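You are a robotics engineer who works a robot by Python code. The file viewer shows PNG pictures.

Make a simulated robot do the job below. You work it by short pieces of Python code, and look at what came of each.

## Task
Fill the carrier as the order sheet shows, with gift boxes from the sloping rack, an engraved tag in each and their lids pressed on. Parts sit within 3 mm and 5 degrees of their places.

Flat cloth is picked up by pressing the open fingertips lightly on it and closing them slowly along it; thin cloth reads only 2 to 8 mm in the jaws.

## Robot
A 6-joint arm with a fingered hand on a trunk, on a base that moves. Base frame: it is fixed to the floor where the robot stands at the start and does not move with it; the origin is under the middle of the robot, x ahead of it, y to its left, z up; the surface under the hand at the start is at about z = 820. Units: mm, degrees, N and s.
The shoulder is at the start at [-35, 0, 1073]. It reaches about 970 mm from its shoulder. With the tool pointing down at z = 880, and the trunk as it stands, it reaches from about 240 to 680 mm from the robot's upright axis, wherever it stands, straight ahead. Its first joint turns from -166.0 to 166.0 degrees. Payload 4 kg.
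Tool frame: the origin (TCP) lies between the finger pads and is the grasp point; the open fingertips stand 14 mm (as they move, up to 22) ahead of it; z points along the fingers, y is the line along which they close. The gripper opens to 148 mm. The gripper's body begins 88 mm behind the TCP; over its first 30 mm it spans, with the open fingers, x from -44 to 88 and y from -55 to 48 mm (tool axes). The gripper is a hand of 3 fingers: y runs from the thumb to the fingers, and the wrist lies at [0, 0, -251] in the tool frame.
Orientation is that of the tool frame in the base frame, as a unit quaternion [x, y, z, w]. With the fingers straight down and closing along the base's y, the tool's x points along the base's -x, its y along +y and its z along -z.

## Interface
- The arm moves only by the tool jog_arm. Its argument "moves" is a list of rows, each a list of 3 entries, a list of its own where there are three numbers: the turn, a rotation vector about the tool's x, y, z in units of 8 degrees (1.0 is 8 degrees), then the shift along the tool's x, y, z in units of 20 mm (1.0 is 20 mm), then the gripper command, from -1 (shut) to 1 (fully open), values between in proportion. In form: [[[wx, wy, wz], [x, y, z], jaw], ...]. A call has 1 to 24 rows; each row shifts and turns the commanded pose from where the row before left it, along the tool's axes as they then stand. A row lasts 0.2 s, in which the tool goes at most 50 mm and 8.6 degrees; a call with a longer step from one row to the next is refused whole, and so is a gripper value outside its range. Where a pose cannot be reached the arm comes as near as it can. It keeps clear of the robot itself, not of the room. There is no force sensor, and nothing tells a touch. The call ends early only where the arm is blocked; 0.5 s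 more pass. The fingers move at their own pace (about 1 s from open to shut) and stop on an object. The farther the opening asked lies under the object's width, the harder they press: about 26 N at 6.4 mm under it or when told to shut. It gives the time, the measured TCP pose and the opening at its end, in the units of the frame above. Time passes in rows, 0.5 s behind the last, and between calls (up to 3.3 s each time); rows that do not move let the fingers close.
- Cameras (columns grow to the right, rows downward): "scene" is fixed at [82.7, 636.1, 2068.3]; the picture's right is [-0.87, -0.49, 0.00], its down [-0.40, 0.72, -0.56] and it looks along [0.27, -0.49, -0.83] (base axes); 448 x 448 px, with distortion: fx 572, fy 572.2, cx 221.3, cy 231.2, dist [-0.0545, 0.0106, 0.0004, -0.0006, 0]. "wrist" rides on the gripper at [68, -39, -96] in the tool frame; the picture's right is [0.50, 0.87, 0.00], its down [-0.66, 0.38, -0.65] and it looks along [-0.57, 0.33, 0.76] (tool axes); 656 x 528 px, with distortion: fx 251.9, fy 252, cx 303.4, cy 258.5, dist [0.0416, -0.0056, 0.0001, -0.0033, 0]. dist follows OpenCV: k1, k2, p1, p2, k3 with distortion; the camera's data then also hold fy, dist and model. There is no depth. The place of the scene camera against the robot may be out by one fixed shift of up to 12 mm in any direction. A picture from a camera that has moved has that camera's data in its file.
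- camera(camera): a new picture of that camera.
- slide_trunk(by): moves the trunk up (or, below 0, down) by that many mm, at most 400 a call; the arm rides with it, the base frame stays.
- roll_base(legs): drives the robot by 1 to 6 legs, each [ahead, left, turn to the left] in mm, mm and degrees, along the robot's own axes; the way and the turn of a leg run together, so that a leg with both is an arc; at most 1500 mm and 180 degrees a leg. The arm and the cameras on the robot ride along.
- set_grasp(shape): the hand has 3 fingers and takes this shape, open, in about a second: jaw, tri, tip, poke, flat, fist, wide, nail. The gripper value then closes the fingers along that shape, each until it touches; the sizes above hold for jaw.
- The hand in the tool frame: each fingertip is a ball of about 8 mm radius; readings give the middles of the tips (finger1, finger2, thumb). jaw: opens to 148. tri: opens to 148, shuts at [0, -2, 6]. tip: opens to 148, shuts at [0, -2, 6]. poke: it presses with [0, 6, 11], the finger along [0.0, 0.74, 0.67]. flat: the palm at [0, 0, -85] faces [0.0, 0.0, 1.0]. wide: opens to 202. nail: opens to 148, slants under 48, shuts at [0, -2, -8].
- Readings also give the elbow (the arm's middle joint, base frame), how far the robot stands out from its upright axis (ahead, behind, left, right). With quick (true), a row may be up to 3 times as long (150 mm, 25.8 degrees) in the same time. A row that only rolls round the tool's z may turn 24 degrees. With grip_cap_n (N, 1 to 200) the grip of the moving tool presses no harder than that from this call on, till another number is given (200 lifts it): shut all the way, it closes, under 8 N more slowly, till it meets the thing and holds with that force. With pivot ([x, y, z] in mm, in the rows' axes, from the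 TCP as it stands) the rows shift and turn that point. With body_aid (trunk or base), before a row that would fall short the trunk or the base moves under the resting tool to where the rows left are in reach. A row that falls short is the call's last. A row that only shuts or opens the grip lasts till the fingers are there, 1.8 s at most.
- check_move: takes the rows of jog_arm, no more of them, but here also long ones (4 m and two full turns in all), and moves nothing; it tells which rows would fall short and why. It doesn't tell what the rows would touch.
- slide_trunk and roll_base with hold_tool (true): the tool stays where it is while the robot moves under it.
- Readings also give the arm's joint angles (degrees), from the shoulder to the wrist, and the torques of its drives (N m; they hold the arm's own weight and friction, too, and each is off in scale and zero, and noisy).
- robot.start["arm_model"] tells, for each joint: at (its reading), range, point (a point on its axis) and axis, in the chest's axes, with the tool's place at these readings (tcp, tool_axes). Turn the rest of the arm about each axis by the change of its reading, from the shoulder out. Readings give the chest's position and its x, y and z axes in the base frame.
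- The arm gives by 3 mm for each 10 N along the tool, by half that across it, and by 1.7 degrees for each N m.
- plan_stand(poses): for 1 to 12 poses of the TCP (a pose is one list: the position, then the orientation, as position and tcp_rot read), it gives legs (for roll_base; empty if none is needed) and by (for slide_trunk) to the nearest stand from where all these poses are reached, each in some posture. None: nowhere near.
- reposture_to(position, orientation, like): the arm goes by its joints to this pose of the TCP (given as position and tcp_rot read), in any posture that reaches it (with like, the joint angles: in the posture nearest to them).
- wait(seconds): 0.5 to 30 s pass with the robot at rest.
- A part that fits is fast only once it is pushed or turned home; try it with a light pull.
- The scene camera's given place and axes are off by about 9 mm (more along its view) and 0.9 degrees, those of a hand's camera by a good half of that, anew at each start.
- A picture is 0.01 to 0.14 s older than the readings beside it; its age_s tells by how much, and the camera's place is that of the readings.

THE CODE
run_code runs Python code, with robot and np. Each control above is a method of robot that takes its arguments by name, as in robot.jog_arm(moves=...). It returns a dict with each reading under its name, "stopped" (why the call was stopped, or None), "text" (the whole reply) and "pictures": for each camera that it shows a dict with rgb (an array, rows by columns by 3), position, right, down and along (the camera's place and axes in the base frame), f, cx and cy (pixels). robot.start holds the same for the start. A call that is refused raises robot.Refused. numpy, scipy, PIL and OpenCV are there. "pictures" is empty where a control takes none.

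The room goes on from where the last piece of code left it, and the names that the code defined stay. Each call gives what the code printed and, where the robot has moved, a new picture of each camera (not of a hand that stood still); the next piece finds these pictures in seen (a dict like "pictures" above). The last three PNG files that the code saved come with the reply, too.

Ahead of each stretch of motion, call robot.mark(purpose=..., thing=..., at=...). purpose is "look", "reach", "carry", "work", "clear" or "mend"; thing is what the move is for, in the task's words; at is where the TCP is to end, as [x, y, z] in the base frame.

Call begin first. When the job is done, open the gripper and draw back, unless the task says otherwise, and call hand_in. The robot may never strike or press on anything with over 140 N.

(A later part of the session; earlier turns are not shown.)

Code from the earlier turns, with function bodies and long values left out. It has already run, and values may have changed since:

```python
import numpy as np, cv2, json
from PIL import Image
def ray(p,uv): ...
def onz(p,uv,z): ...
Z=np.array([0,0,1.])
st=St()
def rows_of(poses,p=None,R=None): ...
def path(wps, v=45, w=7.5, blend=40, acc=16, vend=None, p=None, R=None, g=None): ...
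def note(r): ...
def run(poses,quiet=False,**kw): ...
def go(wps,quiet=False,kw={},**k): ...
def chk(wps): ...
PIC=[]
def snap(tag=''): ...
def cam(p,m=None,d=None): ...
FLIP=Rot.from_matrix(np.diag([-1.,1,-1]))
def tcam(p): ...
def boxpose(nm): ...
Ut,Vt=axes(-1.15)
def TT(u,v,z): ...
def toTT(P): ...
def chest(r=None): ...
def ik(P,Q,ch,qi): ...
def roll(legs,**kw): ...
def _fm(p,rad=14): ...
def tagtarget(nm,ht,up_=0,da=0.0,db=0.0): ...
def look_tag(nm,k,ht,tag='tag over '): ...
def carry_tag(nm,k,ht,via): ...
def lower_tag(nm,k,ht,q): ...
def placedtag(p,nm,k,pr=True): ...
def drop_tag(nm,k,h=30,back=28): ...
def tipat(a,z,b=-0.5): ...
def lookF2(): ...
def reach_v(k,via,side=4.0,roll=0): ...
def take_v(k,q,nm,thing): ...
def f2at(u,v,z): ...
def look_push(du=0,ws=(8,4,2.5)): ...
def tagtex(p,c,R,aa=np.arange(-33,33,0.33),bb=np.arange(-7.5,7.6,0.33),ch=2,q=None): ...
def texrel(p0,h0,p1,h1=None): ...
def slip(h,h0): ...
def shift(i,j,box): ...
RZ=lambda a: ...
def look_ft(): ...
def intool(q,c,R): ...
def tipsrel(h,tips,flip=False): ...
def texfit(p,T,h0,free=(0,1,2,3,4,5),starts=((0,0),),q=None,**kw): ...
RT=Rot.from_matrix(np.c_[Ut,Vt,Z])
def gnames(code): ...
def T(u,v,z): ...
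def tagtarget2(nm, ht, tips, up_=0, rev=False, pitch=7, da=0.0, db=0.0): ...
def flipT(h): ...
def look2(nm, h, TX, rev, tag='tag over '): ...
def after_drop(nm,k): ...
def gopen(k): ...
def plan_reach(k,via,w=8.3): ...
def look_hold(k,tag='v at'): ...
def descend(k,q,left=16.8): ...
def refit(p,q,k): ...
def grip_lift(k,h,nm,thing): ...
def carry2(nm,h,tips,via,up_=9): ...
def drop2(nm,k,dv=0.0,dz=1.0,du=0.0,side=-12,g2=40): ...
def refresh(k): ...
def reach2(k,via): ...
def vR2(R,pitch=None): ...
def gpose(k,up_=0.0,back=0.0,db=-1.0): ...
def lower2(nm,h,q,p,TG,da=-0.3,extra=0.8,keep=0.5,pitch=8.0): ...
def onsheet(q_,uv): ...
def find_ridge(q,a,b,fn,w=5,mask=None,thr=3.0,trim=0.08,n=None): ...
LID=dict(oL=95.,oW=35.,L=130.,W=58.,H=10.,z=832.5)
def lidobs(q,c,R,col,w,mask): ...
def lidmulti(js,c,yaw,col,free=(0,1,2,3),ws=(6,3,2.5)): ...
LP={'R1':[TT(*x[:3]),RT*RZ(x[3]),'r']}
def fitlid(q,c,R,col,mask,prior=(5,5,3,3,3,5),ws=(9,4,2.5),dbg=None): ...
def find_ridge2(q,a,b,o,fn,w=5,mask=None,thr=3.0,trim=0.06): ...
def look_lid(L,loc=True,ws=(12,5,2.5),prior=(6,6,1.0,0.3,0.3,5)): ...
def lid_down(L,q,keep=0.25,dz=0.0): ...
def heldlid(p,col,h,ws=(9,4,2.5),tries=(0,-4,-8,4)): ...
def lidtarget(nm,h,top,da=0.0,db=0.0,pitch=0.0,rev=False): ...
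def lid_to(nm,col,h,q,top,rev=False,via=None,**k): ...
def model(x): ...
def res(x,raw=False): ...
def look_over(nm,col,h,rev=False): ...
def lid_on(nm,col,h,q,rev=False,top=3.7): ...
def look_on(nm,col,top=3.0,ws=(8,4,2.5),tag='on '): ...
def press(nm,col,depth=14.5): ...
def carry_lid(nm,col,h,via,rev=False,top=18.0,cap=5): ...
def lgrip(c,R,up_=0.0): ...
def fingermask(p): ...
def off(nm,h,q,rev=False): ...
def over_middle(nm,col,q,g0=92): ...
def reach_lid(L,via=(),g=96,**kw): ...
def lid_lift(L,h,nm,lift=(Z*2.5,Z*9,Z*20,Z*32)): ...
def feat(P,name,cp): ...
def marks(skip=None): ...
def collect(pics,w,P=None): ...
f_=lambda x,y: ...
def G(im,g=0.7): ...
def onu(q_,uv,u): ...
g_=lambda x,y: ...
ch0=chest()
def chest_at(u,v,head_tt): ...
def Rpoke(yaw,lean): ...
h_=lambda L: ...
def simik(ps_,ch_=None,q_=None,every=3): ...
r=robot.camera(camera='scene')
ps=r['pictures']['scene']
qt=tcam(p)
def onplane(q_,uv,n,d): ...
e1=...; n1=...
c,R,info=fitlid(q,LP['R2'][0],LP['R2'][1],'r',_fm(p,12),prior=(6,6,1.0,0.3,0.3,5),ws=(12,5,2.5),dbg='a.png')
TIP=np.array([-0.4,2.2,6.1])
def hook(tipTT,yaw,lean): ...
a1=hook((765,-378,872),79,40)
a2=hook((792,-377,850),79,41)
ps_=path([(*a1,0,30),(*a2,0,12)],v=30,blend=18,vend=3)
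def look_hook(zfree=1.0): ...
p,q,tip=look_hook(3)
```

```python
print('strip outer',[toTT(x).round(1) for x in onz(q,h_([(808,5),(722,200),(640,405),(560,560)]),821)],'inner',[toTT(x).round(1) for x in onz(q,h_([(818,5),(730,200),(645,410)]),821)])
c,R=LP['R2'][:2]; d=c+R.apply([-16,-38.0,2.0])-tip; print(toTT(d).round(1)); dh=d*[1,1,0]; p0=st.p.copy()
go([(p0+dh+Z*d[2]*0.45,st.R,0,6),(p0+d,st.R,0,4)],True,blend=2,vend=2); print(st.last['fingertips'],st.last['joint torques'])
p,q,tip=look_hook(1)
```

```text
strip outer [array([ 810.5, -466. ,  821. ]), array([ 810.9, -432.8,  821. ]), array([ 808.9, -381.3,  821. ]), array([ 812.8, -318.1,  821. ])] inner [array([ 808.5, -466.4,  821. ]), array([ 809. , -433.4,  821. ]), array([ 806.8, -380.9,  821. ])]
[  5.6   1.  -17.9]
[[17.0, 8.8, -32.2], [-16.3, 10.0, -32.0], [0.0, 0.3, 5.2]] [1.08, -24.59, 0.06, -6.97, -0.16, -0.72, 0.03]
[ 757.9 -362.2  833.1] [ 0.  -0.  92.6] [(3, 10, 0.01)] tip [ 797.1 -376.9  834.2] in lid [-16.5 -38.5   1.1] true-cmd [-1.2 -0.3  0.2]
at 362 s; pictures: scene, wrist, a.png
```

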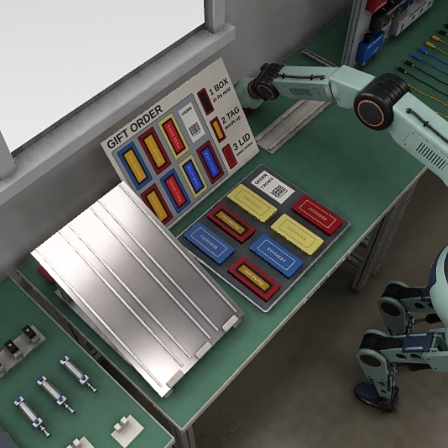

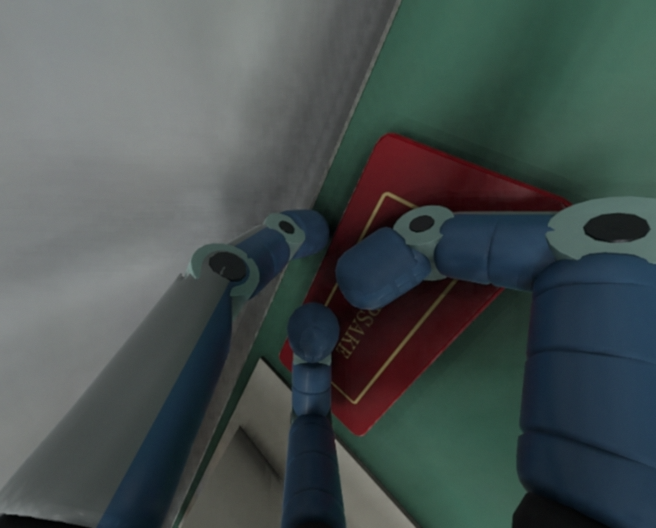

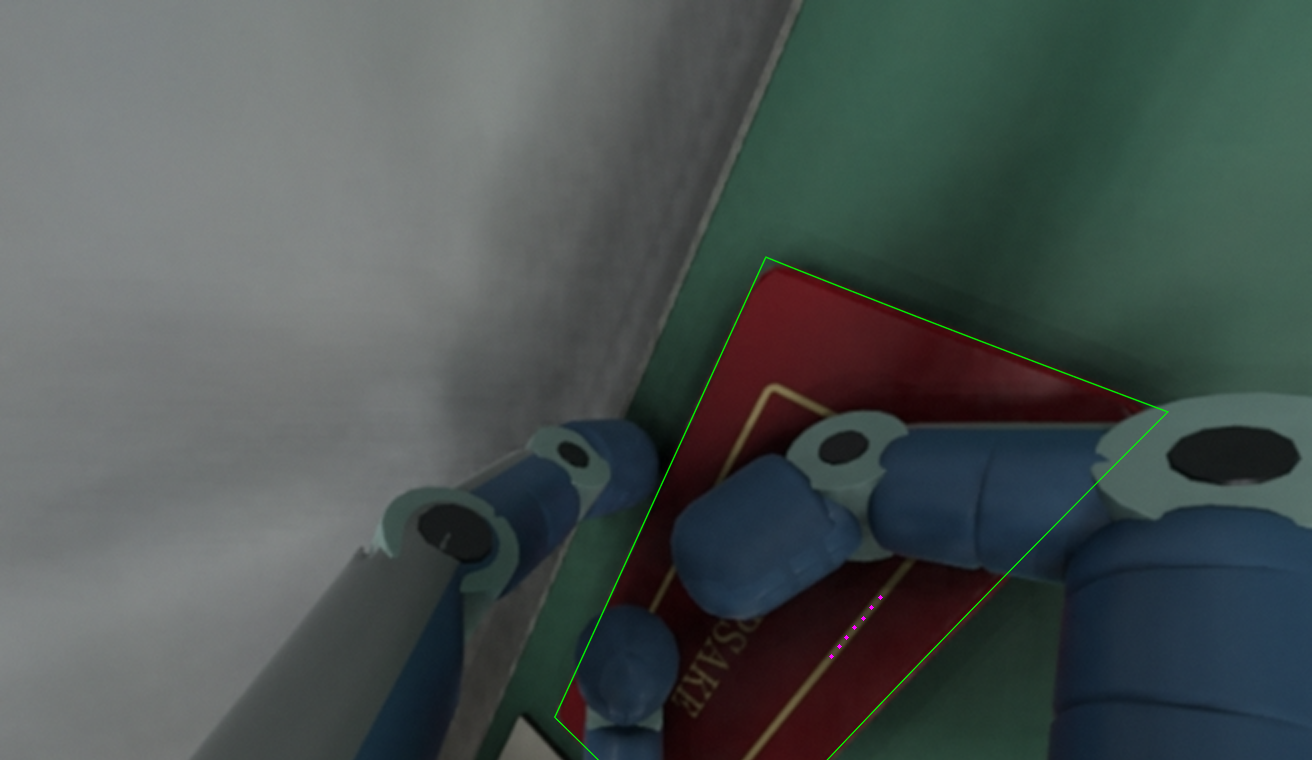

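```python
TIP=np.array(st.last['fingertips'][2]); t0=toTT(st.p+st.R.apply(TIP)); print(t0)
robot.mark(purpose='work',thing='red lid',at=hook(t0+[-35,0,-1],79,35)[0].round().tolist())
go([(*hook(t0+[-8,0,-1],79,39),0,5),(*hook(t0+[-35,0,-1.3],79,35),0,7)],True,blend=3,vend=2.5); print(st.last['fingertips'],st.last['joint torques'])
LP['R2'][0]=LP['R2'][0]-Ut*32.5; LP['R2'][1]=RT*RZ(86)
p=snap('hooked'); q=cam(p); Image.fromarray(cv2.resize(G(p['rgb']),None,fx=2,fy=2,interpolation=cv2.INTER_CUBIC)).save('a.png')
```

```text
[ 798.32812398 -376.56087434  834.00797221]
[[17.0, 8.8, -32.2], [-16.3, 10.0, -32.0], [0.0, 0.3, 5.2]] [0.74, -24.31, 0.18, -7.03, -0.14, -0.56, 0.06]
at 364 s; pictures: scene, wrist, a.png
```

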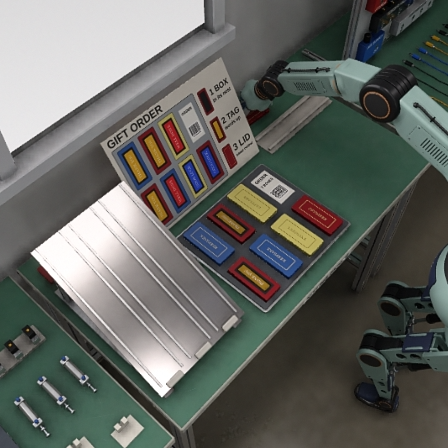

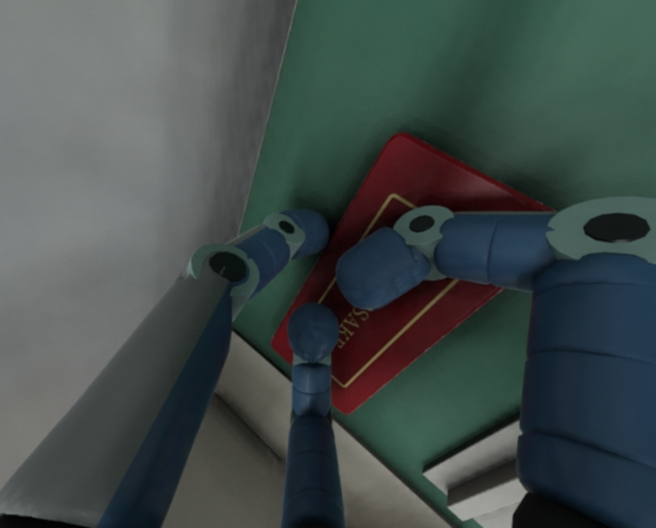

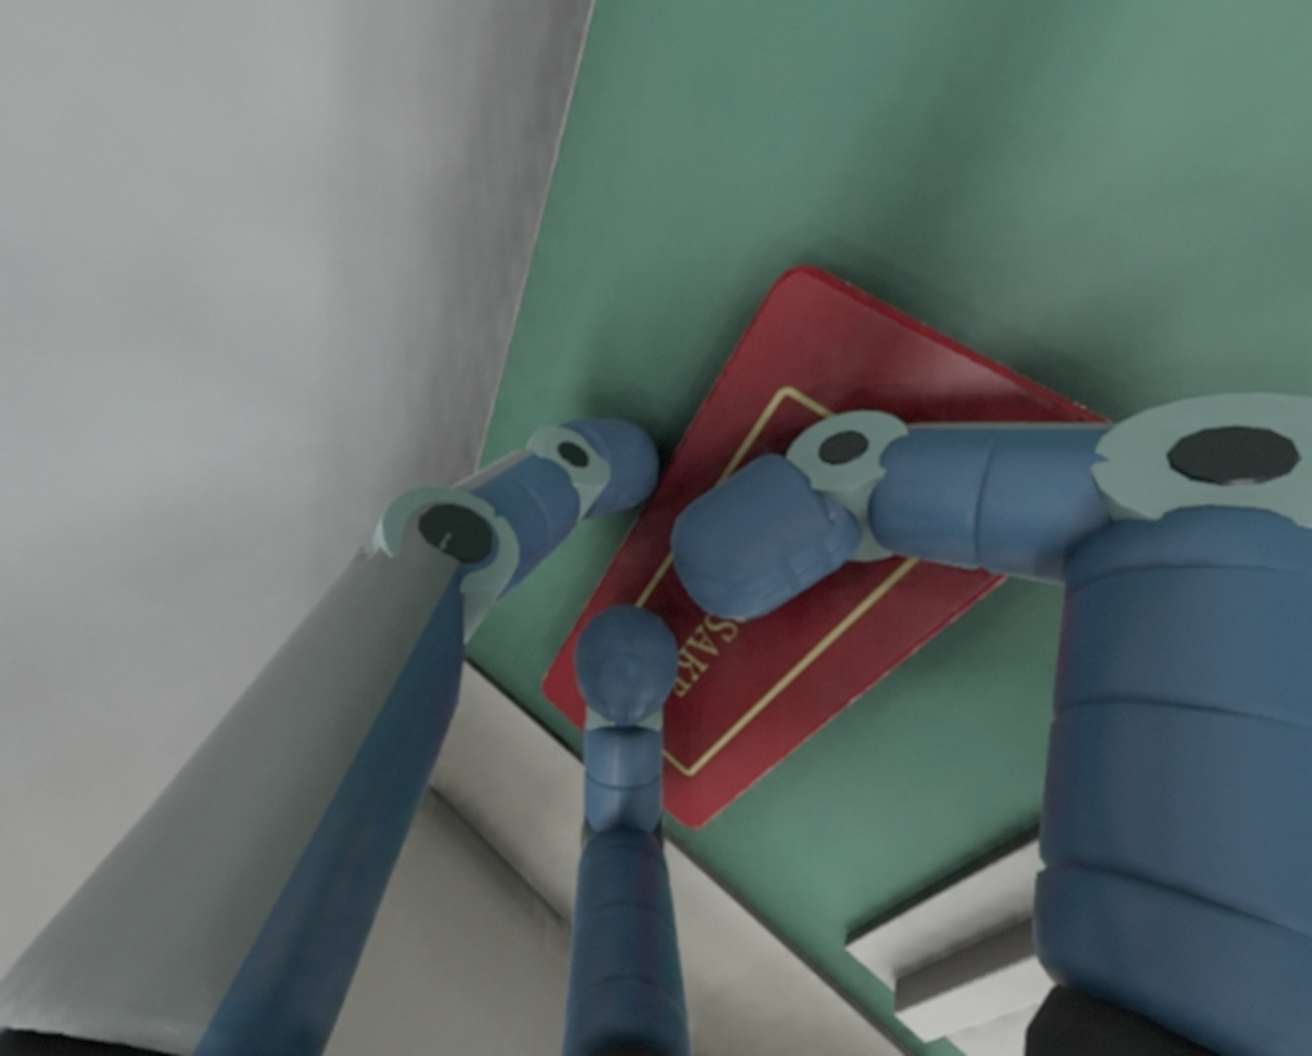

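```python
X_=onz(q,h_([(787,390),(690,773)]),833); print(toTT(X_).round(1),LID)
dv=toTT(X_[1]-X_[0]); yaw=np.degrees(np.arctan2(dv[1],dv[0])-np.arctan2(LID['oW'],LID['oL'])); print(yaw)
c,R,info=fitlid(q,X_.mean(0),RT*RZ(yaw),'r',np.zeros_like(_fm(p,12)) if _fm(p,12).mean()<0.5 else np.ones_like(_fm(p,12)),prior=(3,3,1,0.3,0.3,3),ws=(4,2.5),dbg='a.png'); print(toTT(c).round(1),(RT.inv()*R).as_rotvec(degrees=True).round(1),info); LP['R2'][:2]=c,R
Image.fromarray(np.vstack([G(PIC[i]['rgb'][130:330]) for i in (190,191,200)]).repeat(2,0).repeat(2,1)).save('b.png')
for i in (190,191,200): print(PIC[i]['tips'].tolist())
```

```text
[[ 739.7 -408.   833. ]
 [ 709.8 -311.6  833. ]] {'oL': np.float64(94.8703211809511), 'oW': np.float64(35.628604833884374), 'L': 131.4, 'W': 59.4, 'H': 11.5, 'z': 833.1}
86.6458754369721
[ 725.2 -360.   833.7] [ 0.  -0.  86.8] [(0, 3, 0.04), (1, 17, 0.06), (2, 6, 0.51), (3, 30, 0.02)]
[[47.3, 28.7, 6.2], [-48.2, 27.6, 6.2], [-0.3, -56.0, 6.4]]
[[43.0, 25.0, 6.2], [-42.1, 24.4, 5.8], [-0.8, -49.9, 5.5]]
[[21.1, 11.8, 6.8], [-19.1, 10.6, 5.7], [0.2, -23.2, 6.0]]
at 364 s; pictures: a.png, b.png
```

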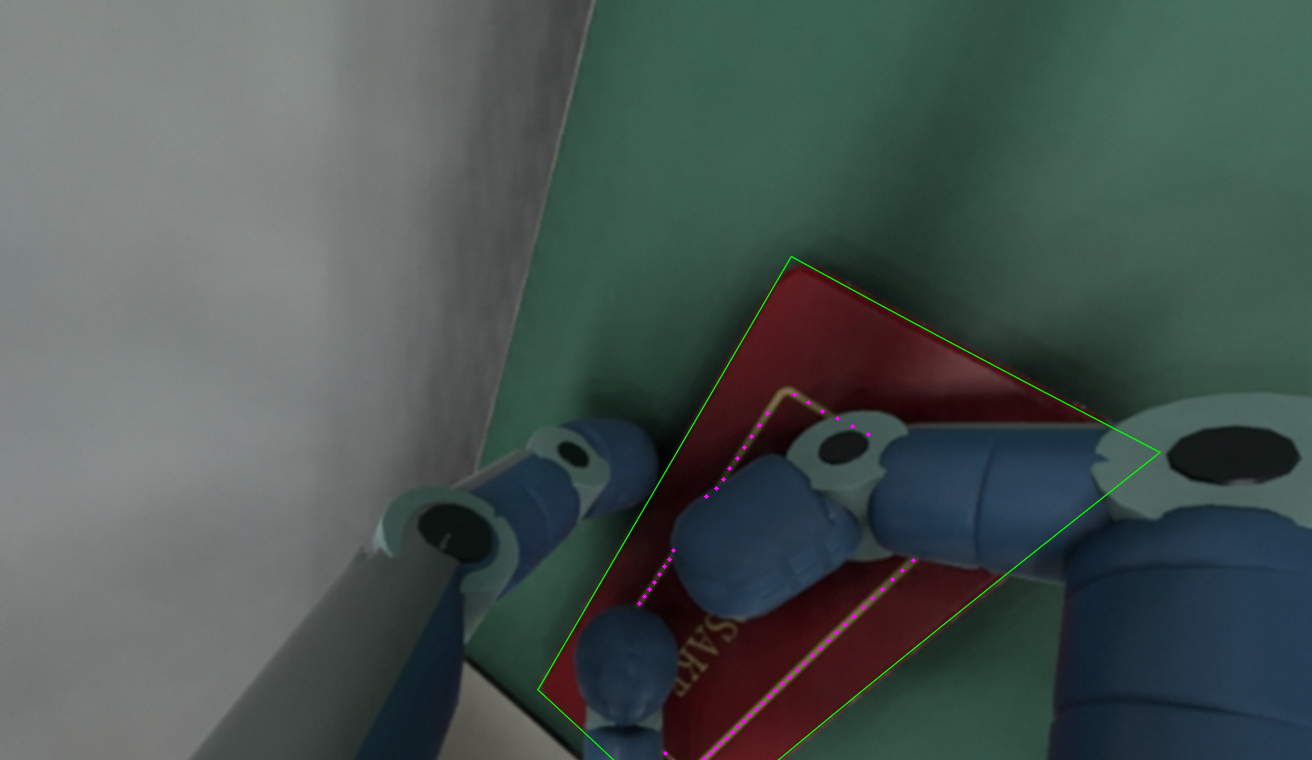

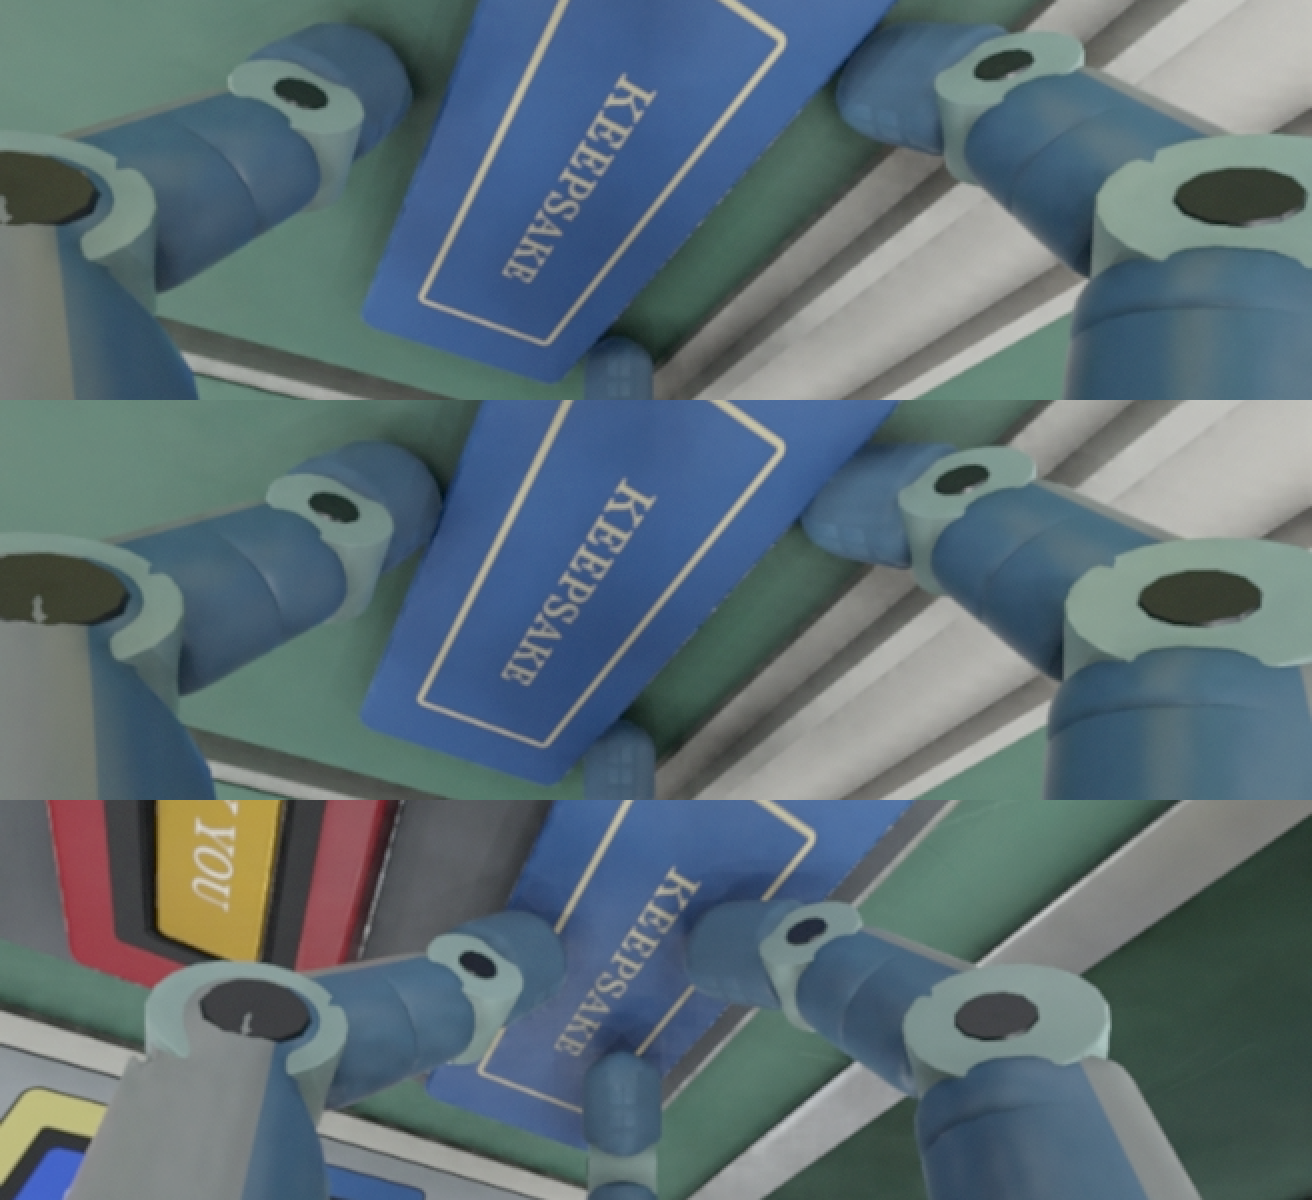

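```python
for i,k1,k2 in ((190,(1004,65),(1240,196)),(191,(962,479-400),(1200,597-400)),(200,(806,930-800),(996,1015-800))):
    qt=tcam(PIC[i]); X_=onplane(qt,[[x/2-.25,130+y/2-.25] for x,y in (k1,k2)],n1,7); print(i,round(PIC[i]['tips'][0]@e1,1),np.c_[X_@e1,X_[:,2]].round(1).tolist())
LP['R2'][0][2]=833.1
pp,RR=lgrip(*LP['R2'][:2]); print(toTT(pp).round(1))
for (u,v,hd) in ((70,-470,0),(70,-470,13.85),(75,-455,0)):
    ch_=chest_at(u,v,hd)
    for P_,R_ in ((pp,RR),(pp+Z*45,RR),(pp+Z*45-Ut*10,Rpoke(80,12)),(TT(491,-4,851),Rpoke(0,0))):
        qj,e=ik(P_,R_,ch_,[0,50,0,50,0,65,-150 if toTT(P_)[0]>600 else -50]); print(u,v,hd,qj.round(0),round(e,1))
for P_,R_ in ((pp+Z*45-Ut*10,Rpoke(78,15)),(pp+Z*45-Ut*10,Rpoke(78,20))):
    qj,e=ik(P_,R_,ch0,[0,50,0,50,0,65,-150]); print('here',qj.round(0),round(e,1))
```

```text
190 55.3 [[66.5, -13.6], [67.9, -47.4]]
191 49.7 [[61.7, -12.5], [66.0, -46.2]]
200 24.2 [[40.3, -7.3], [52.5, -39.9]]
[ 711.9 -359.3  834.6]
70 -470 0 [ -10.   56.    0.   49.   -2.   66. -167.] 0.0
70 -470 0 [ -10.   53.    0.   48.   -2.   70. -167.] 0.0
70 -470 0 [ -11.   42.    0.   71.   -8.   47. -154.] 0.0
70 -470 0 [-46.  50.   0.  63.  -8.  60. -40.] 0.0
70 -470 13.85 [   4.   56.    0.   49.    1.   66. -167.] 0.0
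70 -470 13.85 [   4.   53.    0.   47.    1.   70. -167.] 0.0
70 -470 13.85 [   2.   42.    0.   71.   -6.   47. -155.] 0.0
70 -470 13.85 [-33.  50.   0.  61.  -6.  61. -41.] 0.0
75 -455 0 [  -8.   54.    0.   52.   -2.   64. -168.] 0.0
75 -455 0 [  -8.   51.    0.   51.   -1.   68. -168.] 0.0
75 -455 0 [ -10.   40.    0.   73.   -8.   45. -155.] 0.0
75 -455 0 [-46.  48.   0.  68.  -8.  57. -40.] 0.0
here [  15.   55.    0.   46.   -1.   56. -168.] 0.0
here [  14.   50.    0.   56.   -2.   45. -167.] 0.0
at 364 s; pictures: none, as the robot has not moved
```

```python
robot.mark(purpose='reach',thing='red lid',at=pp.round().tolist())
t0=toTT(st.p+st.R.apply(TIP))
ps_=path([(*hook(t0+[2,0,20],79,33),0,14),(TT(703,-382,884),Rpoke(78,17),0,25)],v=25,blend=12); simik(ps_,every=2)
run(ps_,True)
r=roll([[63,-158,-13.85]],hold_tool=True); print(toTT([*r['robot x, y, heading'][:2],0]),r['joint angles'],toTT(st.mp-st.p))
p=snap('after roll'); q=cam(p)
```

```text
0 [ 762. -376.  848.] [  15.   56.    0.   53.   -7.   28. -164.] 0.0
2 [ 733. -379.  870.] [  16.   54.    0.   51.   -2.   41. -168.] 0.0
4 [ 703. -382.  884.] [  17.   53.    0.   49.   -0.   52. -170.] 0.0
stopped in leg 1: the robot was blocked (the scanner: something stands in the base's way); the commanded pose is now the measured one [ -65.6 -402.9   -7.5] [-132.2, -394.2, 1077.1] [703.0, 302.0, 356.0, 260.0]
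t 370.2 stop stopped in leg 1: the robot was blocked (the scanner: something stands in the base's way); the commanded pose is now the measured one uvz [ 695.2 -395.6  884. ] err [0.1 0.4 0. ] [-0.29  0.05 -0.  ] w 0.3 tips [[17.0, 8.8, -32.2], [-16.3, 10.0, -32.0], [0.0, 0.3, 5.2]] q [1.9, 43.1, 0.0, 68.2, -6.9, 42.9, -159.3] tq [0.05, -22.32, 0.21, -6.87, -0.04, -0.32, 0.01]
[  31.33330319 -407.00122127    0.        ] [1.9, 43.1, 0.0, 68.2, -6.9, 42.9, -159.3] [0.00409649 0.42465971 0.        ]
at 370 s; pictures: scene, wrist
```

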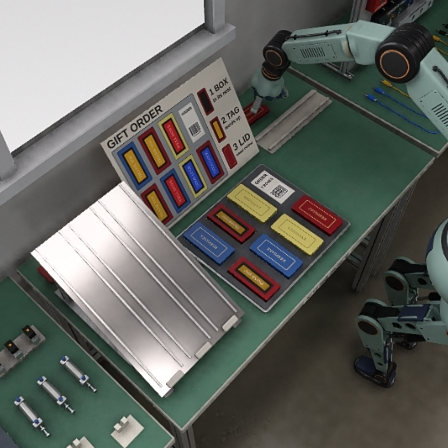

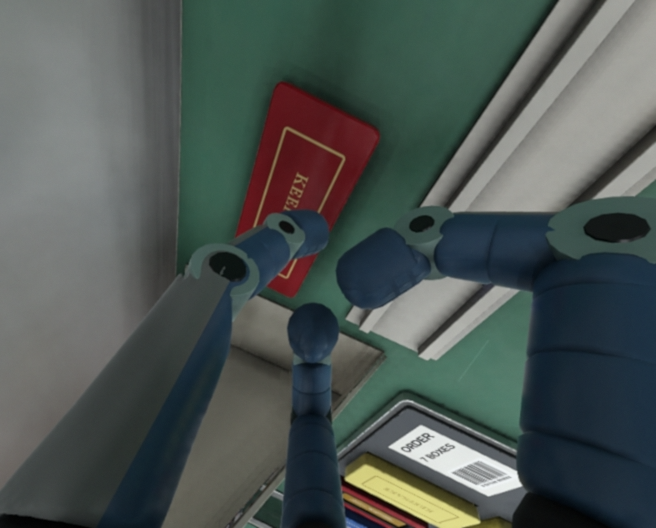

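```python
print(st.last['text'])
c,R,info=fitlid(q,LP['R2'][0],LP['R2'][1],'r',_fm(p,12),prior=(8,8,1,0.3,0.3,4),ws=(14,6,2.5),dbg='a.png'); print(toTT(c).round(1),(RT.inv()*R).as_rotvec(degrees=True).round(1),info); LP['R2'][:2]=c,R
print('table back',[toTT(x).round(1) for x in onz(q,np.array([(182,10),(179,150),(177,265)],float),821)])
pp,RR=lgrip(c,R); print(toTT(pp))
for P_,R_ in ((pp,RR),(pp,Rpoke(84,0)),(pp-Ut*8,Rpoke(84,0)),(pp-Ut*15,Rpoke(84,0)),(pp+Ut*40,Rpoke(80,0))):
    print(ik(P_,R_,chest(),[0,50,0,50,0,65,-150])); print(chk([(P_,R_,0)]))
```

```text
t: 370.2
position: [593.1, -536.7, 884.0]
tcp_rot: [-0.527, 0.837, -0.127, 0.077]
grip_width: 0.3
shape: poke
fingertips: [[17.0, 8.8, -32.2], [-16.3, 10.0, -32.0], [0.0, 0.3, 5.2]]
joint angles: [1.9, 43.1, 0.0, 68.2, -6.9, 42.9, -159.3]
joint torques: [0.05, -22.32, 0.21, -6.87, -0.04, -0.32, 0.01]
elbow: [216.0, -447.4, 1270.4]
trunk travel left (down, up): [-225.0, 92.0]
robot x, y, heading: [-65.6, -402.9, -7.5]
stands out: [703.0, 302.0, 356.0, 260.0]
chest position: [-132.2, -394.2, 1077.1]
chest axes: [[0.9771, -0.1299, -0.1686], [0.1318, 0.9913, 0.0], [0.1671, -0.0222, 0.9857]]
stopped in leg 1: the robot was blocked (the scanner: something stands in the base's way); the commanded pose is now the measured one
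[ 725.4 -361.3  833.1] [ 0.1 -0.1 86.7] [(0, 3, 0.03), (1, 25, 0.03), (2, 12, 0.02), (3, 15, 0.02)]
table back [array([ 809.3, -437. ,  821. ]), array([ 810. , -367.1,  821. ]), array([ 808.6, -263. ,  821. ])]
[ 712.14309794 -360.52318042  834.62010558]
(array([   2.12655011,   67.60078468,    0.        ,   24.26347316,
          0.48911712,   78.41768383, -172.77383023]), np.float64(2.3872351207872543e-13))
every row is in reach
fingertips at the last pose, as now bent (base frame): [[593.0, -530.0, 867.0], [602.0, -499.0, 866.0], [607.0, -517.0, 829.0]]
(array([   2.08645747,   67.65711059,    0.        ,   24.14576961,
          0.36754598,   78.49658324, -170.05008965]), np.float64(4.466853303526436e-13))
every row is in reach
fingertips at the last pose, as now bent (base frame): [[593.0, -530.0, 867.0], [603.0, -498.0, 866.0], [607.0, -517.0, 829.0]]
(array([   2.04052491,   63.41105091,    0.        ,   32.97000448,
          0.36651024,   73.918211  , -170.03278038]), np.float64(3.259305041339084e-13))
every row is in reach
fingertips at the last pose, as now bent (base frame): [[585.0, -528.0, 867.0], [595.0, -496.0, 866.0], [599.0, -515.0, 829.0]]
(array([   1.99947792,   60.80620928,    0.        ,   38.38139521,
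          0.36472505,   71.11146277, -170.00871507]), np.float64(2.8372766255021806e-13))
every row is in reach
fingertips at the last pose, as now bent (base frame): [[578.0, -526.0, 867.0], [588.0, -495.0, 866.0], [592.0, -513.0, 829.0]]
(array([   2.30114718,   73.54416552,    0.        ,   12.07208661,
          0.40199208,   80.21856102, -166.22656164]), np.float64(24.228626701461785))
would fall short: row 1 (row 1: the arm is stretched; short by 21.0 mm and 5.0 degrees; no clear posture reaches the last pose from here; it does with the base 100.0 mm ahead and 0.0 to the left; it does with the tool turned by [-12.0, -27.0, 0.0] degrees about the base axes; with body_aid the robot looks for a place from which the rows are in reach)
fingertips at the last pose, as now bent (base frame): [[631.0, -538.0, 867.0], [643.0, -508.0, 866.0], [646.0, -527.0, 829.0]]
at 370 s; pictures: scene, wrist, a.png
```

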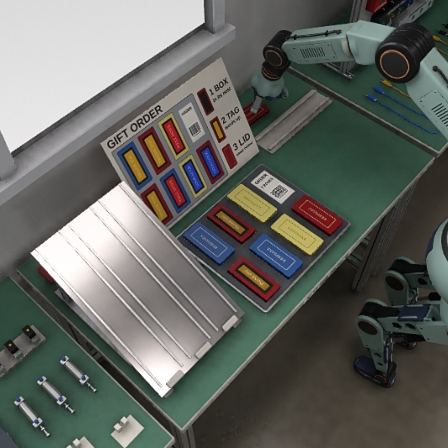

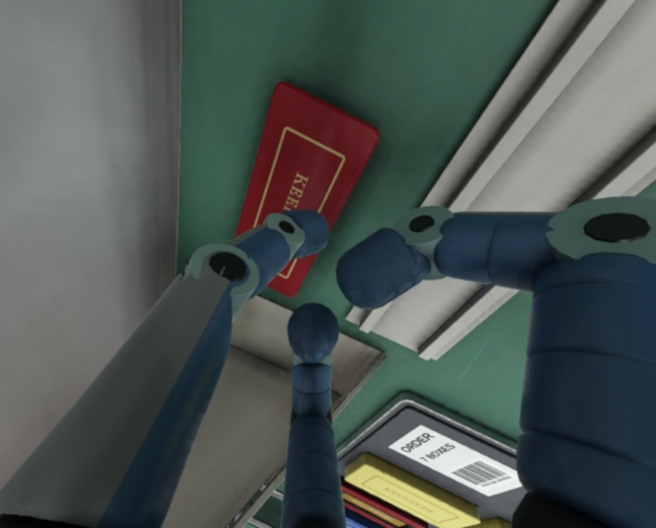

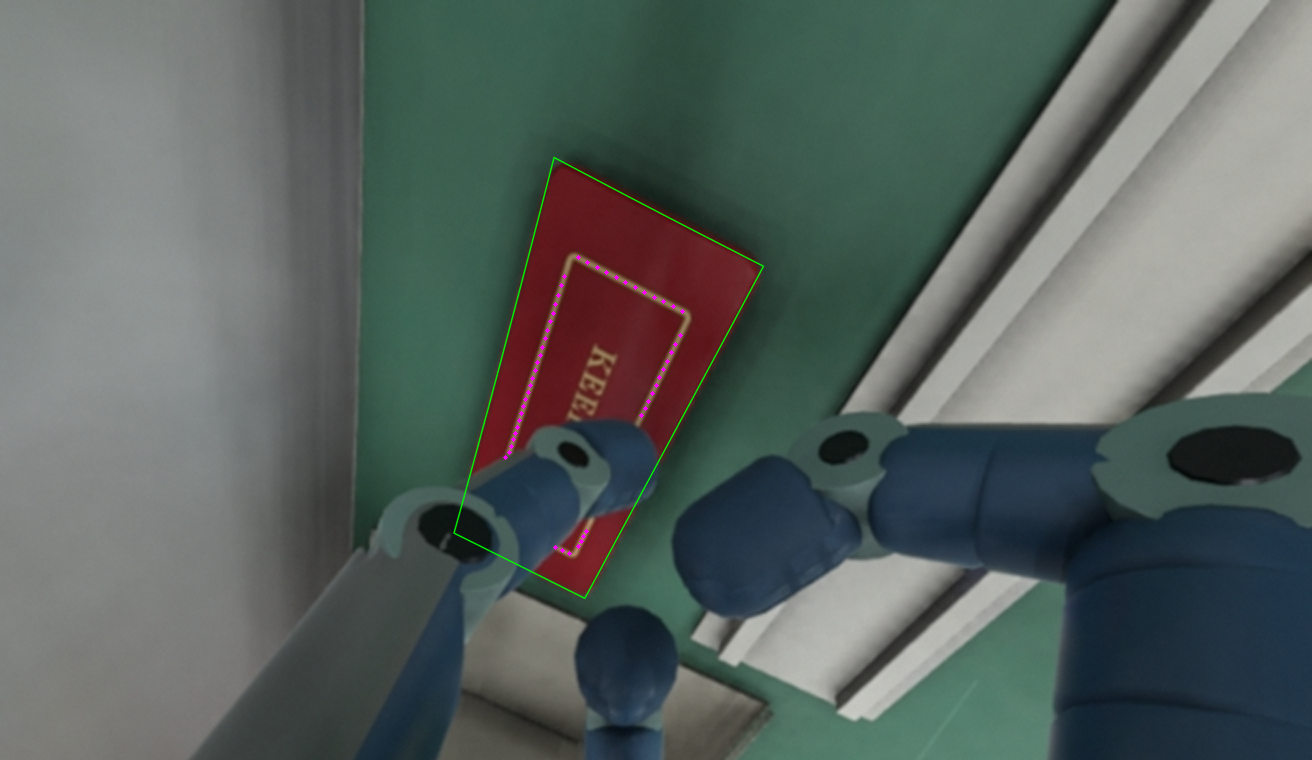

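```python
r=robot.set_grasp(shape='jaw'); note(r); st.g=148; print(r['fingertips'])
RR=Rpoke(84,0); ps_=path([(pp+Z*36-Ut*8-Vt*6,Rpoke(82,4),100,20),(pp+Z*19-Ut*1,RR,100,10)],v=25,w=4,blend=10,vend=3); simik(ps_,every=1)
print(robot.check_move(moves=rows_of(ps_))['text'])
run(ps_,True); print(st.last['joint angles'],st.last['fingertips'])
p,q,h=look_lid('R2',loc=False,ws=(8,4,2.5),prior=(5,5,3,0.3,0.3,4))
```

```text
[[67.5, 39.2, 7.6], [-66.8, 39.0, 7.1], [0.0, -80.9, 6.0]]
0 [ 703. -378.  881.] [   2.   46.    0.   63.   -4.   49. -163.] 0.0
1 [ 704. -374.  877.] [   2.   49.    0.   57.   -3.   55. -165.] 0.0
2 [ 704. -370.  873.] [   2.   52.    0.   51.   -1.   61. -167.] 0.0
3 [ 706. -366.  867.] [   2.   56.    0.   42.   -0.   68. -168.] 0.0
4 [ 709. -363.  860.] [   2.   61.    0.   34.    0.   74. -169.] 0.0
5 [ 711. -361.  854.] [   2.   66.    0.   25.    0.   80. -170.] 0.0
every row is in reach
fingertips at the last pose, as now bent (base frame): [[546.0, -567.0, 847.0], [592.0, -439.0, 846.0], [682.0, -544.0, 848.0]]
[1.8, 64.1, 0.0, 28.5, -0.2, 77.6, -169.4] [[48.4, 28.0, 6.1], [-48.2, 27.5, 5.9], [0.3, -57.2, 5.5]]
R2 [ 725.6 -360.   833.8] [ 0.05 -0.13 86.65] [(0, 12, 0.02), (1, 33, 0.02), (2, 12, 0.03), (3, 33, 0.02)]
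TCP in lid [ 1.23 15.75 21.36] tips [[-45.8, 46.1, 15.7], [50.7, 40.8, 14.8], [-2.0, -41.4, 16.1]] true-cmd [-1.2   2.61  1.53]
at 373 s; pictures: scene, wrist, a.png
```

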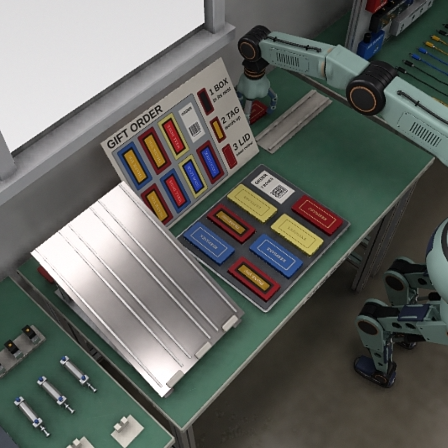

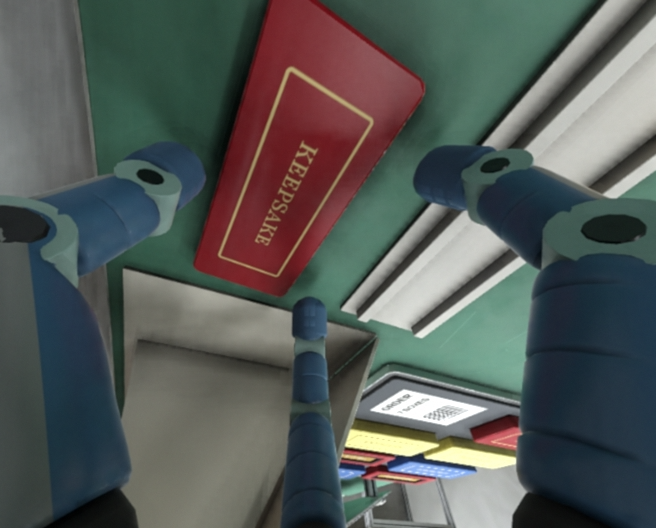

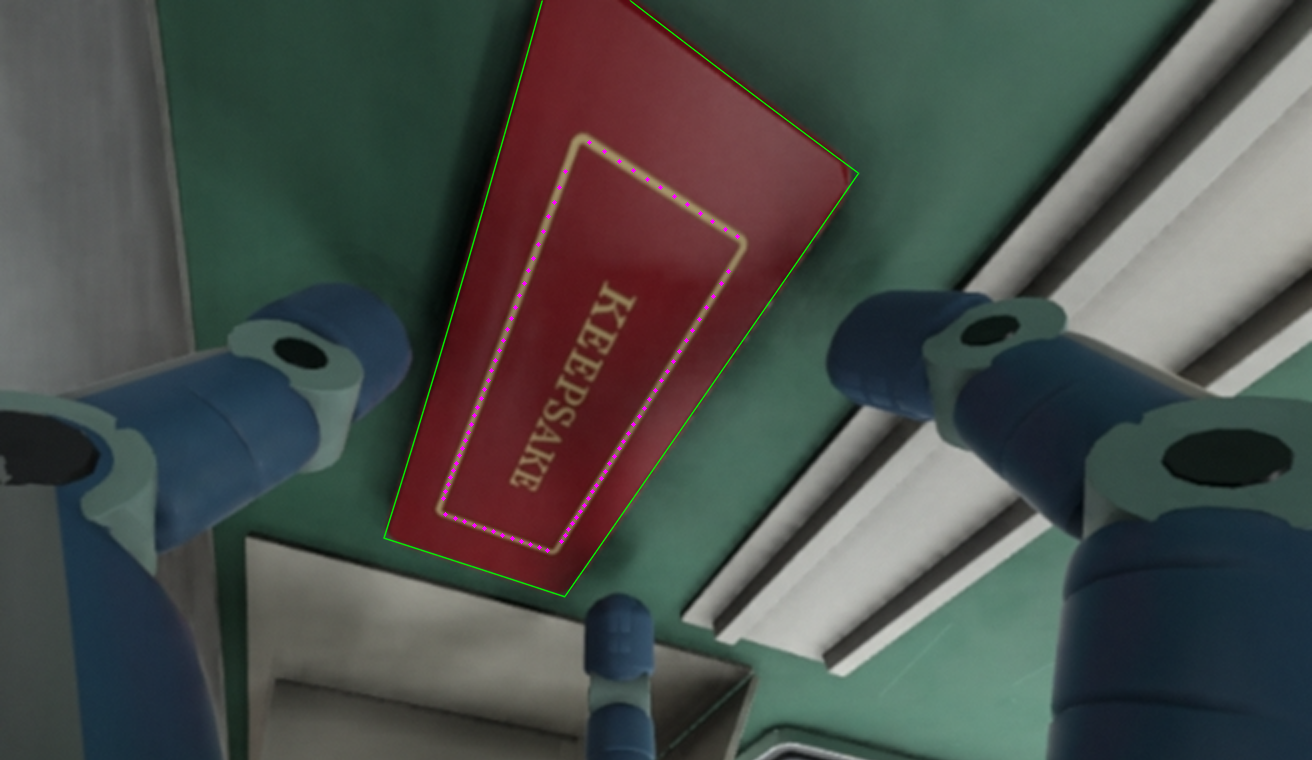

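```python
c,R=LP['R2'][:2]; d=c+R.apply([0.5,14.9,1.5])-q['t']; print(toTT(d).round(1)); p1=st.p+d; R1=Rpoke(84.8,0)
go([(p1+Z*10,R1,st.g,8),(p1,R1,st.g,5)],True,blend=3,vend=2); print(st.last['joint angles'],st.last['joint torques'],st.last['fingertips'])
p,q,h=look_lid('R2',loc=False,ws=(6,2.5),prior=(3,3,3,0.3,0.3,3))
```

```text
[  0.8  -0.7 -19.9]
[2.0, 66.2, 0.0, 27.2, 0.2, 76.9, -170.6] [0.2, -23.12, 0.05, -6.42, 0.02, 0.07, -0.04] [[49.6, 29.2, 6.0], [-49.6, 28.7, 6.0], [-0.2, -58.0, 6.4]]
R2 [ 724.7 -360.1  833.6] [ 0.06 -0.18 86.6 ] [(0, 12, 0.01), (1, 33, 0.03), (2, 12, 0.03), (3, 33, 0.02)]
TCP in lid [ 0.24 14.81  2.19] tips [[-48.3, 45.7, -3.5], [50.8, 41.8, -4.1], [-1.6, -43.2, -4.3]] true-cmd [-1.99  2.23  1.96]
at 374 s; pictures: scene, wrist, a.png
```

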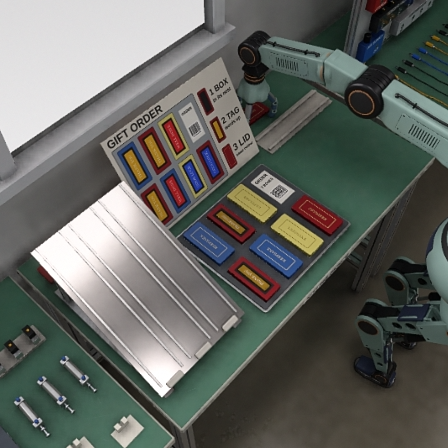

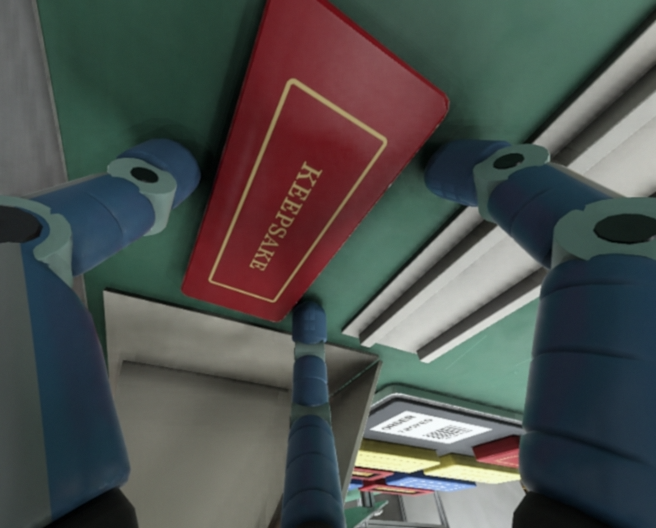

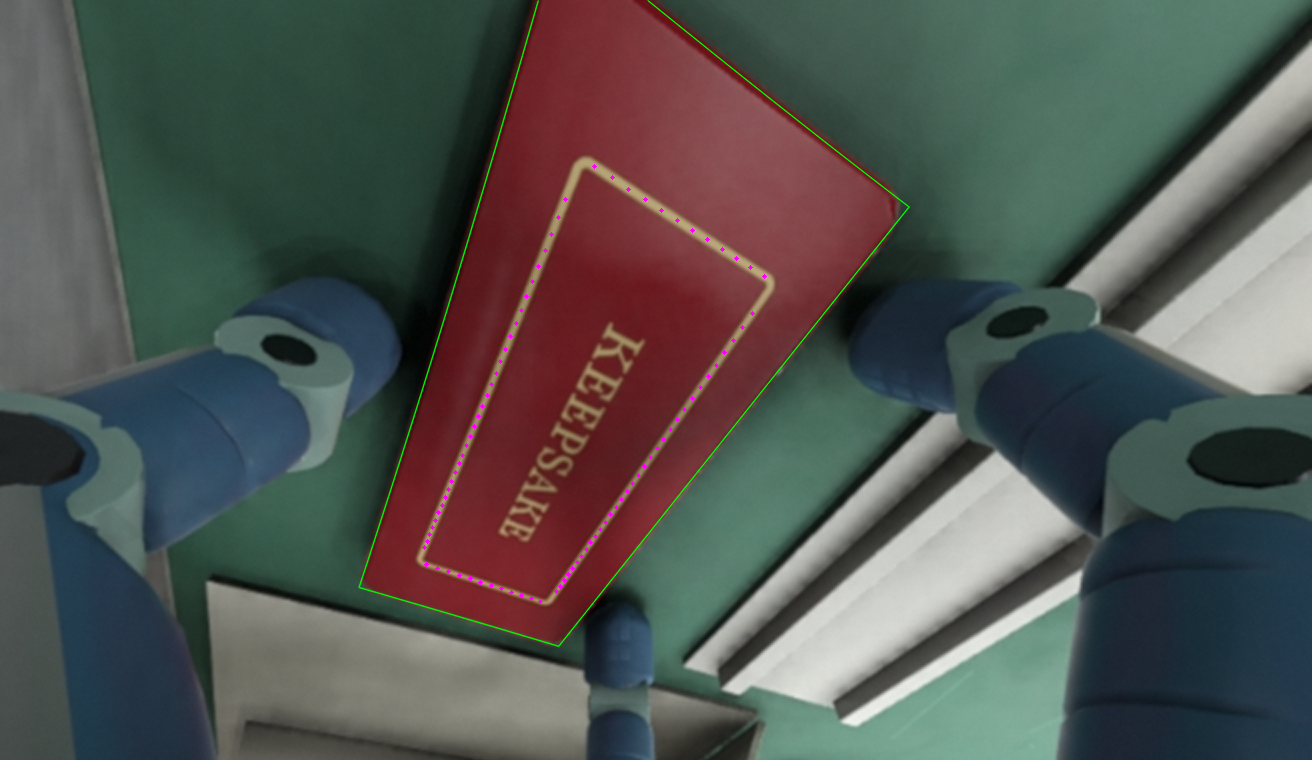

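```python
r=run([(st.p,st.R,0),(st.p,st.R,0)],True,grip_cap_n=12); print(r['grip_width'],r['fingertips'])
p=snap('lid grip'); h=heldlid(p,'r',h); assert max(t[2] for t in tipsrel(h,p['tips']))<-1.5
robot.mark(purpose='carry',thing='red lid',at=(boxpose('F1')[0]+Vt*12+Z*5).round().tolist())
r=run([(st.p+Z*z_-Ut*u_,st.R,0) for z_,u_ in ((2.5,0),(9,0.5),(20,4),(32,12))],True); print(r['fingertips'],r['joint angles'])
p=snap('lid lift'); h=heldlid(p,'r',h,ws=(6,2.5)); print(h[0].round(2),(h[1]*FLIP.inv()).as_rotvec(degrees=True).round(2))
```

```text
68.2 [[25.2, 18.0, 4.2], [-24.4, 19.0, 4.7], [0.1, -51.1, 6.1]]
in hand moved [-0.77 -0.63  0.94] [ 0.28 -0.13 -2.25] [(0, 12, 0.01), (1, 33, 0.03), (2, 12, 0.05), (3, 33, 0.02)] tips [[-24.9, 33.3, -2.9], [24.7, 34.6, -3.8], [0.5, -35.7, -4.8]]
[[25.3, 16.9, 4.6], [-25.4, 17.0, 4.1], [-0.8, -52.4, 5.5]] [1.9, 59.1, 0.0, 36.9, 0.1, 74.4, -170.4]
in hand moved [ 0.04 -1.64 -0.14] [ 0.26 -0.39 -0.09] [(0, 12, 0.02), (1, 33, 0.02), (2, 12, 0.03), (3, 33, 0.01)] tips [[-25.1, 33.8, -3.1], [25.6, 34.2, -3.4], [1.4, -35.3, -3.9]]
[  0.43 -17.1    1.37] [-0.46 -0.85  0.33]
at 378 s; pictures: scene, wrist, a.png
```

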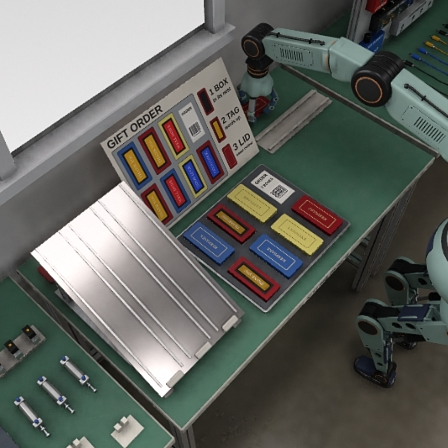

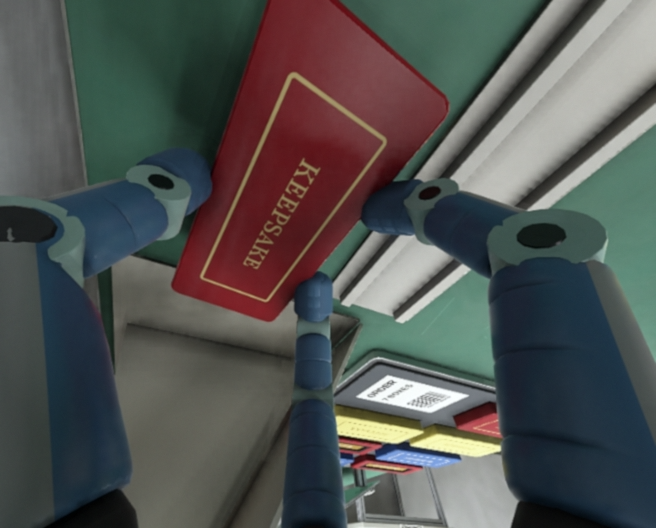

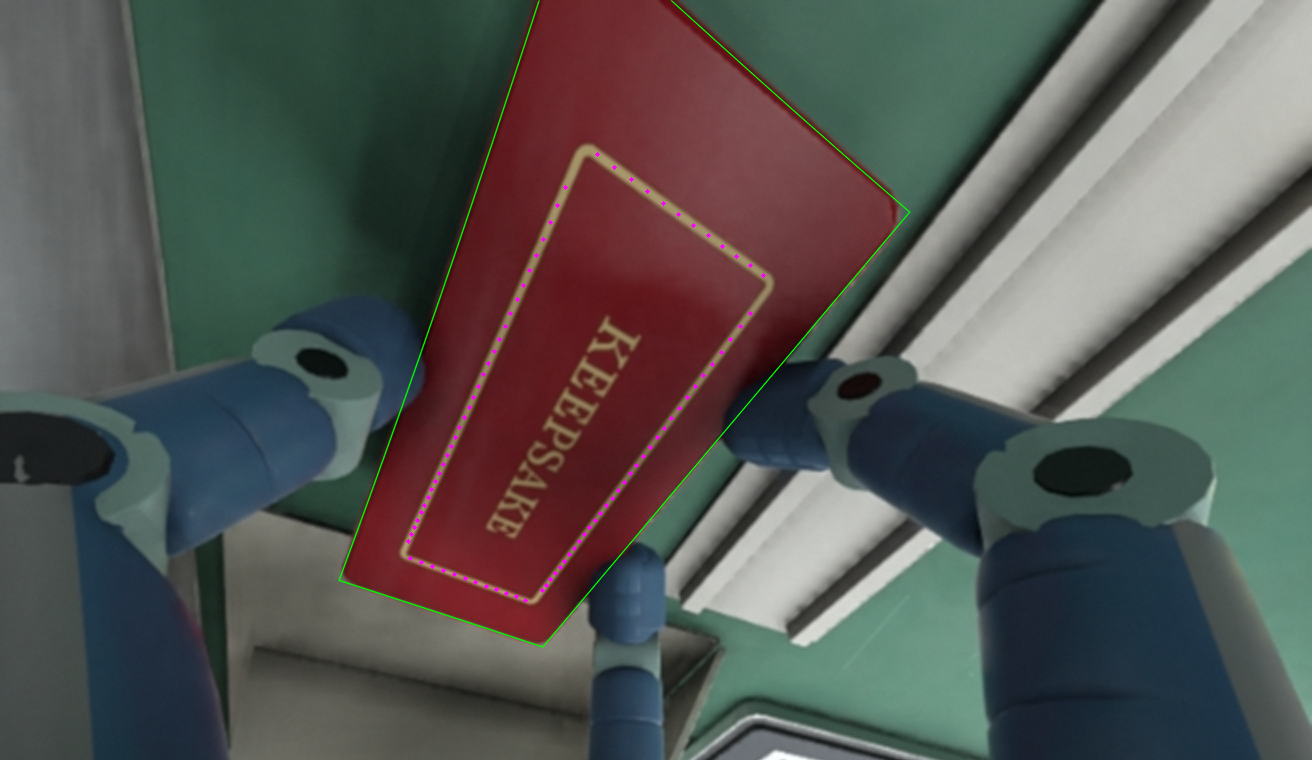

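```python
via=[(TT(640,-365,885),Rpoke(80,0)),(TT(530,-350,890),Rpoke(62,0)),(TT(488,-170,890),Rpoke(18,0))]
pp,RR=lidtarget('F1',h,18.0); ps_=path([(a,b,0) for a,b in via]+[(pp+Z*15,RR,0),(pp,RR,0,8)],v=42,w=7.5,blend=35,acc=11,vend=2.5); simik(ps_)
h,q,p=carry_lid('F1','r',h,via,cap=12); print(off('F1',h,q))
```

```text
0 [ 690. -362.  869.] [   2.   56.    0.   42.    0.   72. -170.] 0.0
3 [ 602. -360.  887.] [   1.   38.    0.   76.    0.   56. -159.] 0.0
6 [ 521. -313.  890.] [  -5.   28.    0.   96.   -1.   47. -132.] 0.0
9 [ 501. -224.  890.] [-15.  28.   0.  95.  -3.  48. -98.] 0.0
12 [ 489. -117.  887.] [-25.  34.   0.  85.  -5.  52. -68.] 0.0
15 [491. -15. 882.] [-33.  44.   0.  67.  -6.  61. -49.] 0.0
18 [491.   0. 866.] [-34.  47.   0.  64.  -6.  62. -47.] 0.0
[[26.7, 15.9, 3.9], [-25.4, 17.0, 4.1], [0.2, -52.5, 5.4]]
in hand moved [ 0.05 -0.58  0.17] [-0.08  0.28  0.35] [(0, 12, 0.02), (1, 33, 0.02), (2, 12, 0.03), (3, 33, 0.01)] tips [[-26.3, 33.6, -2.6], [25.8, 34.7, -3.4], [0.1, -34.8, -4.0]]
seen [('pN0', 0, 19), ('LF2', 0, 3), ('LF2', 3, 20), ('LF0', 0, 11), ('LF0', 1, 18), ('LF0', 3, 16)] d [-0.63  0.04  0.33 -0.09  0.01  0.08]
lid vs box (array([-1.  ,  2.32, 16.52]), array([-0.35,  0.24,  0.25])) ends [[64.0, 2.6, 16.2], [-66.0, 2.0, 16.8]] true-cmd [-0.99  2.91 -1.73] [-0.26  0.02 -0.09] [-1.9, -22.95, 0.22, -6.46, 0.03, -0.03, -0.02]
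(array([-1.  ,  2.32, 16.52]), array([-0.35,  0.24,  0.25]))
at 382 s; pictures: scene, wrist, a.png
```

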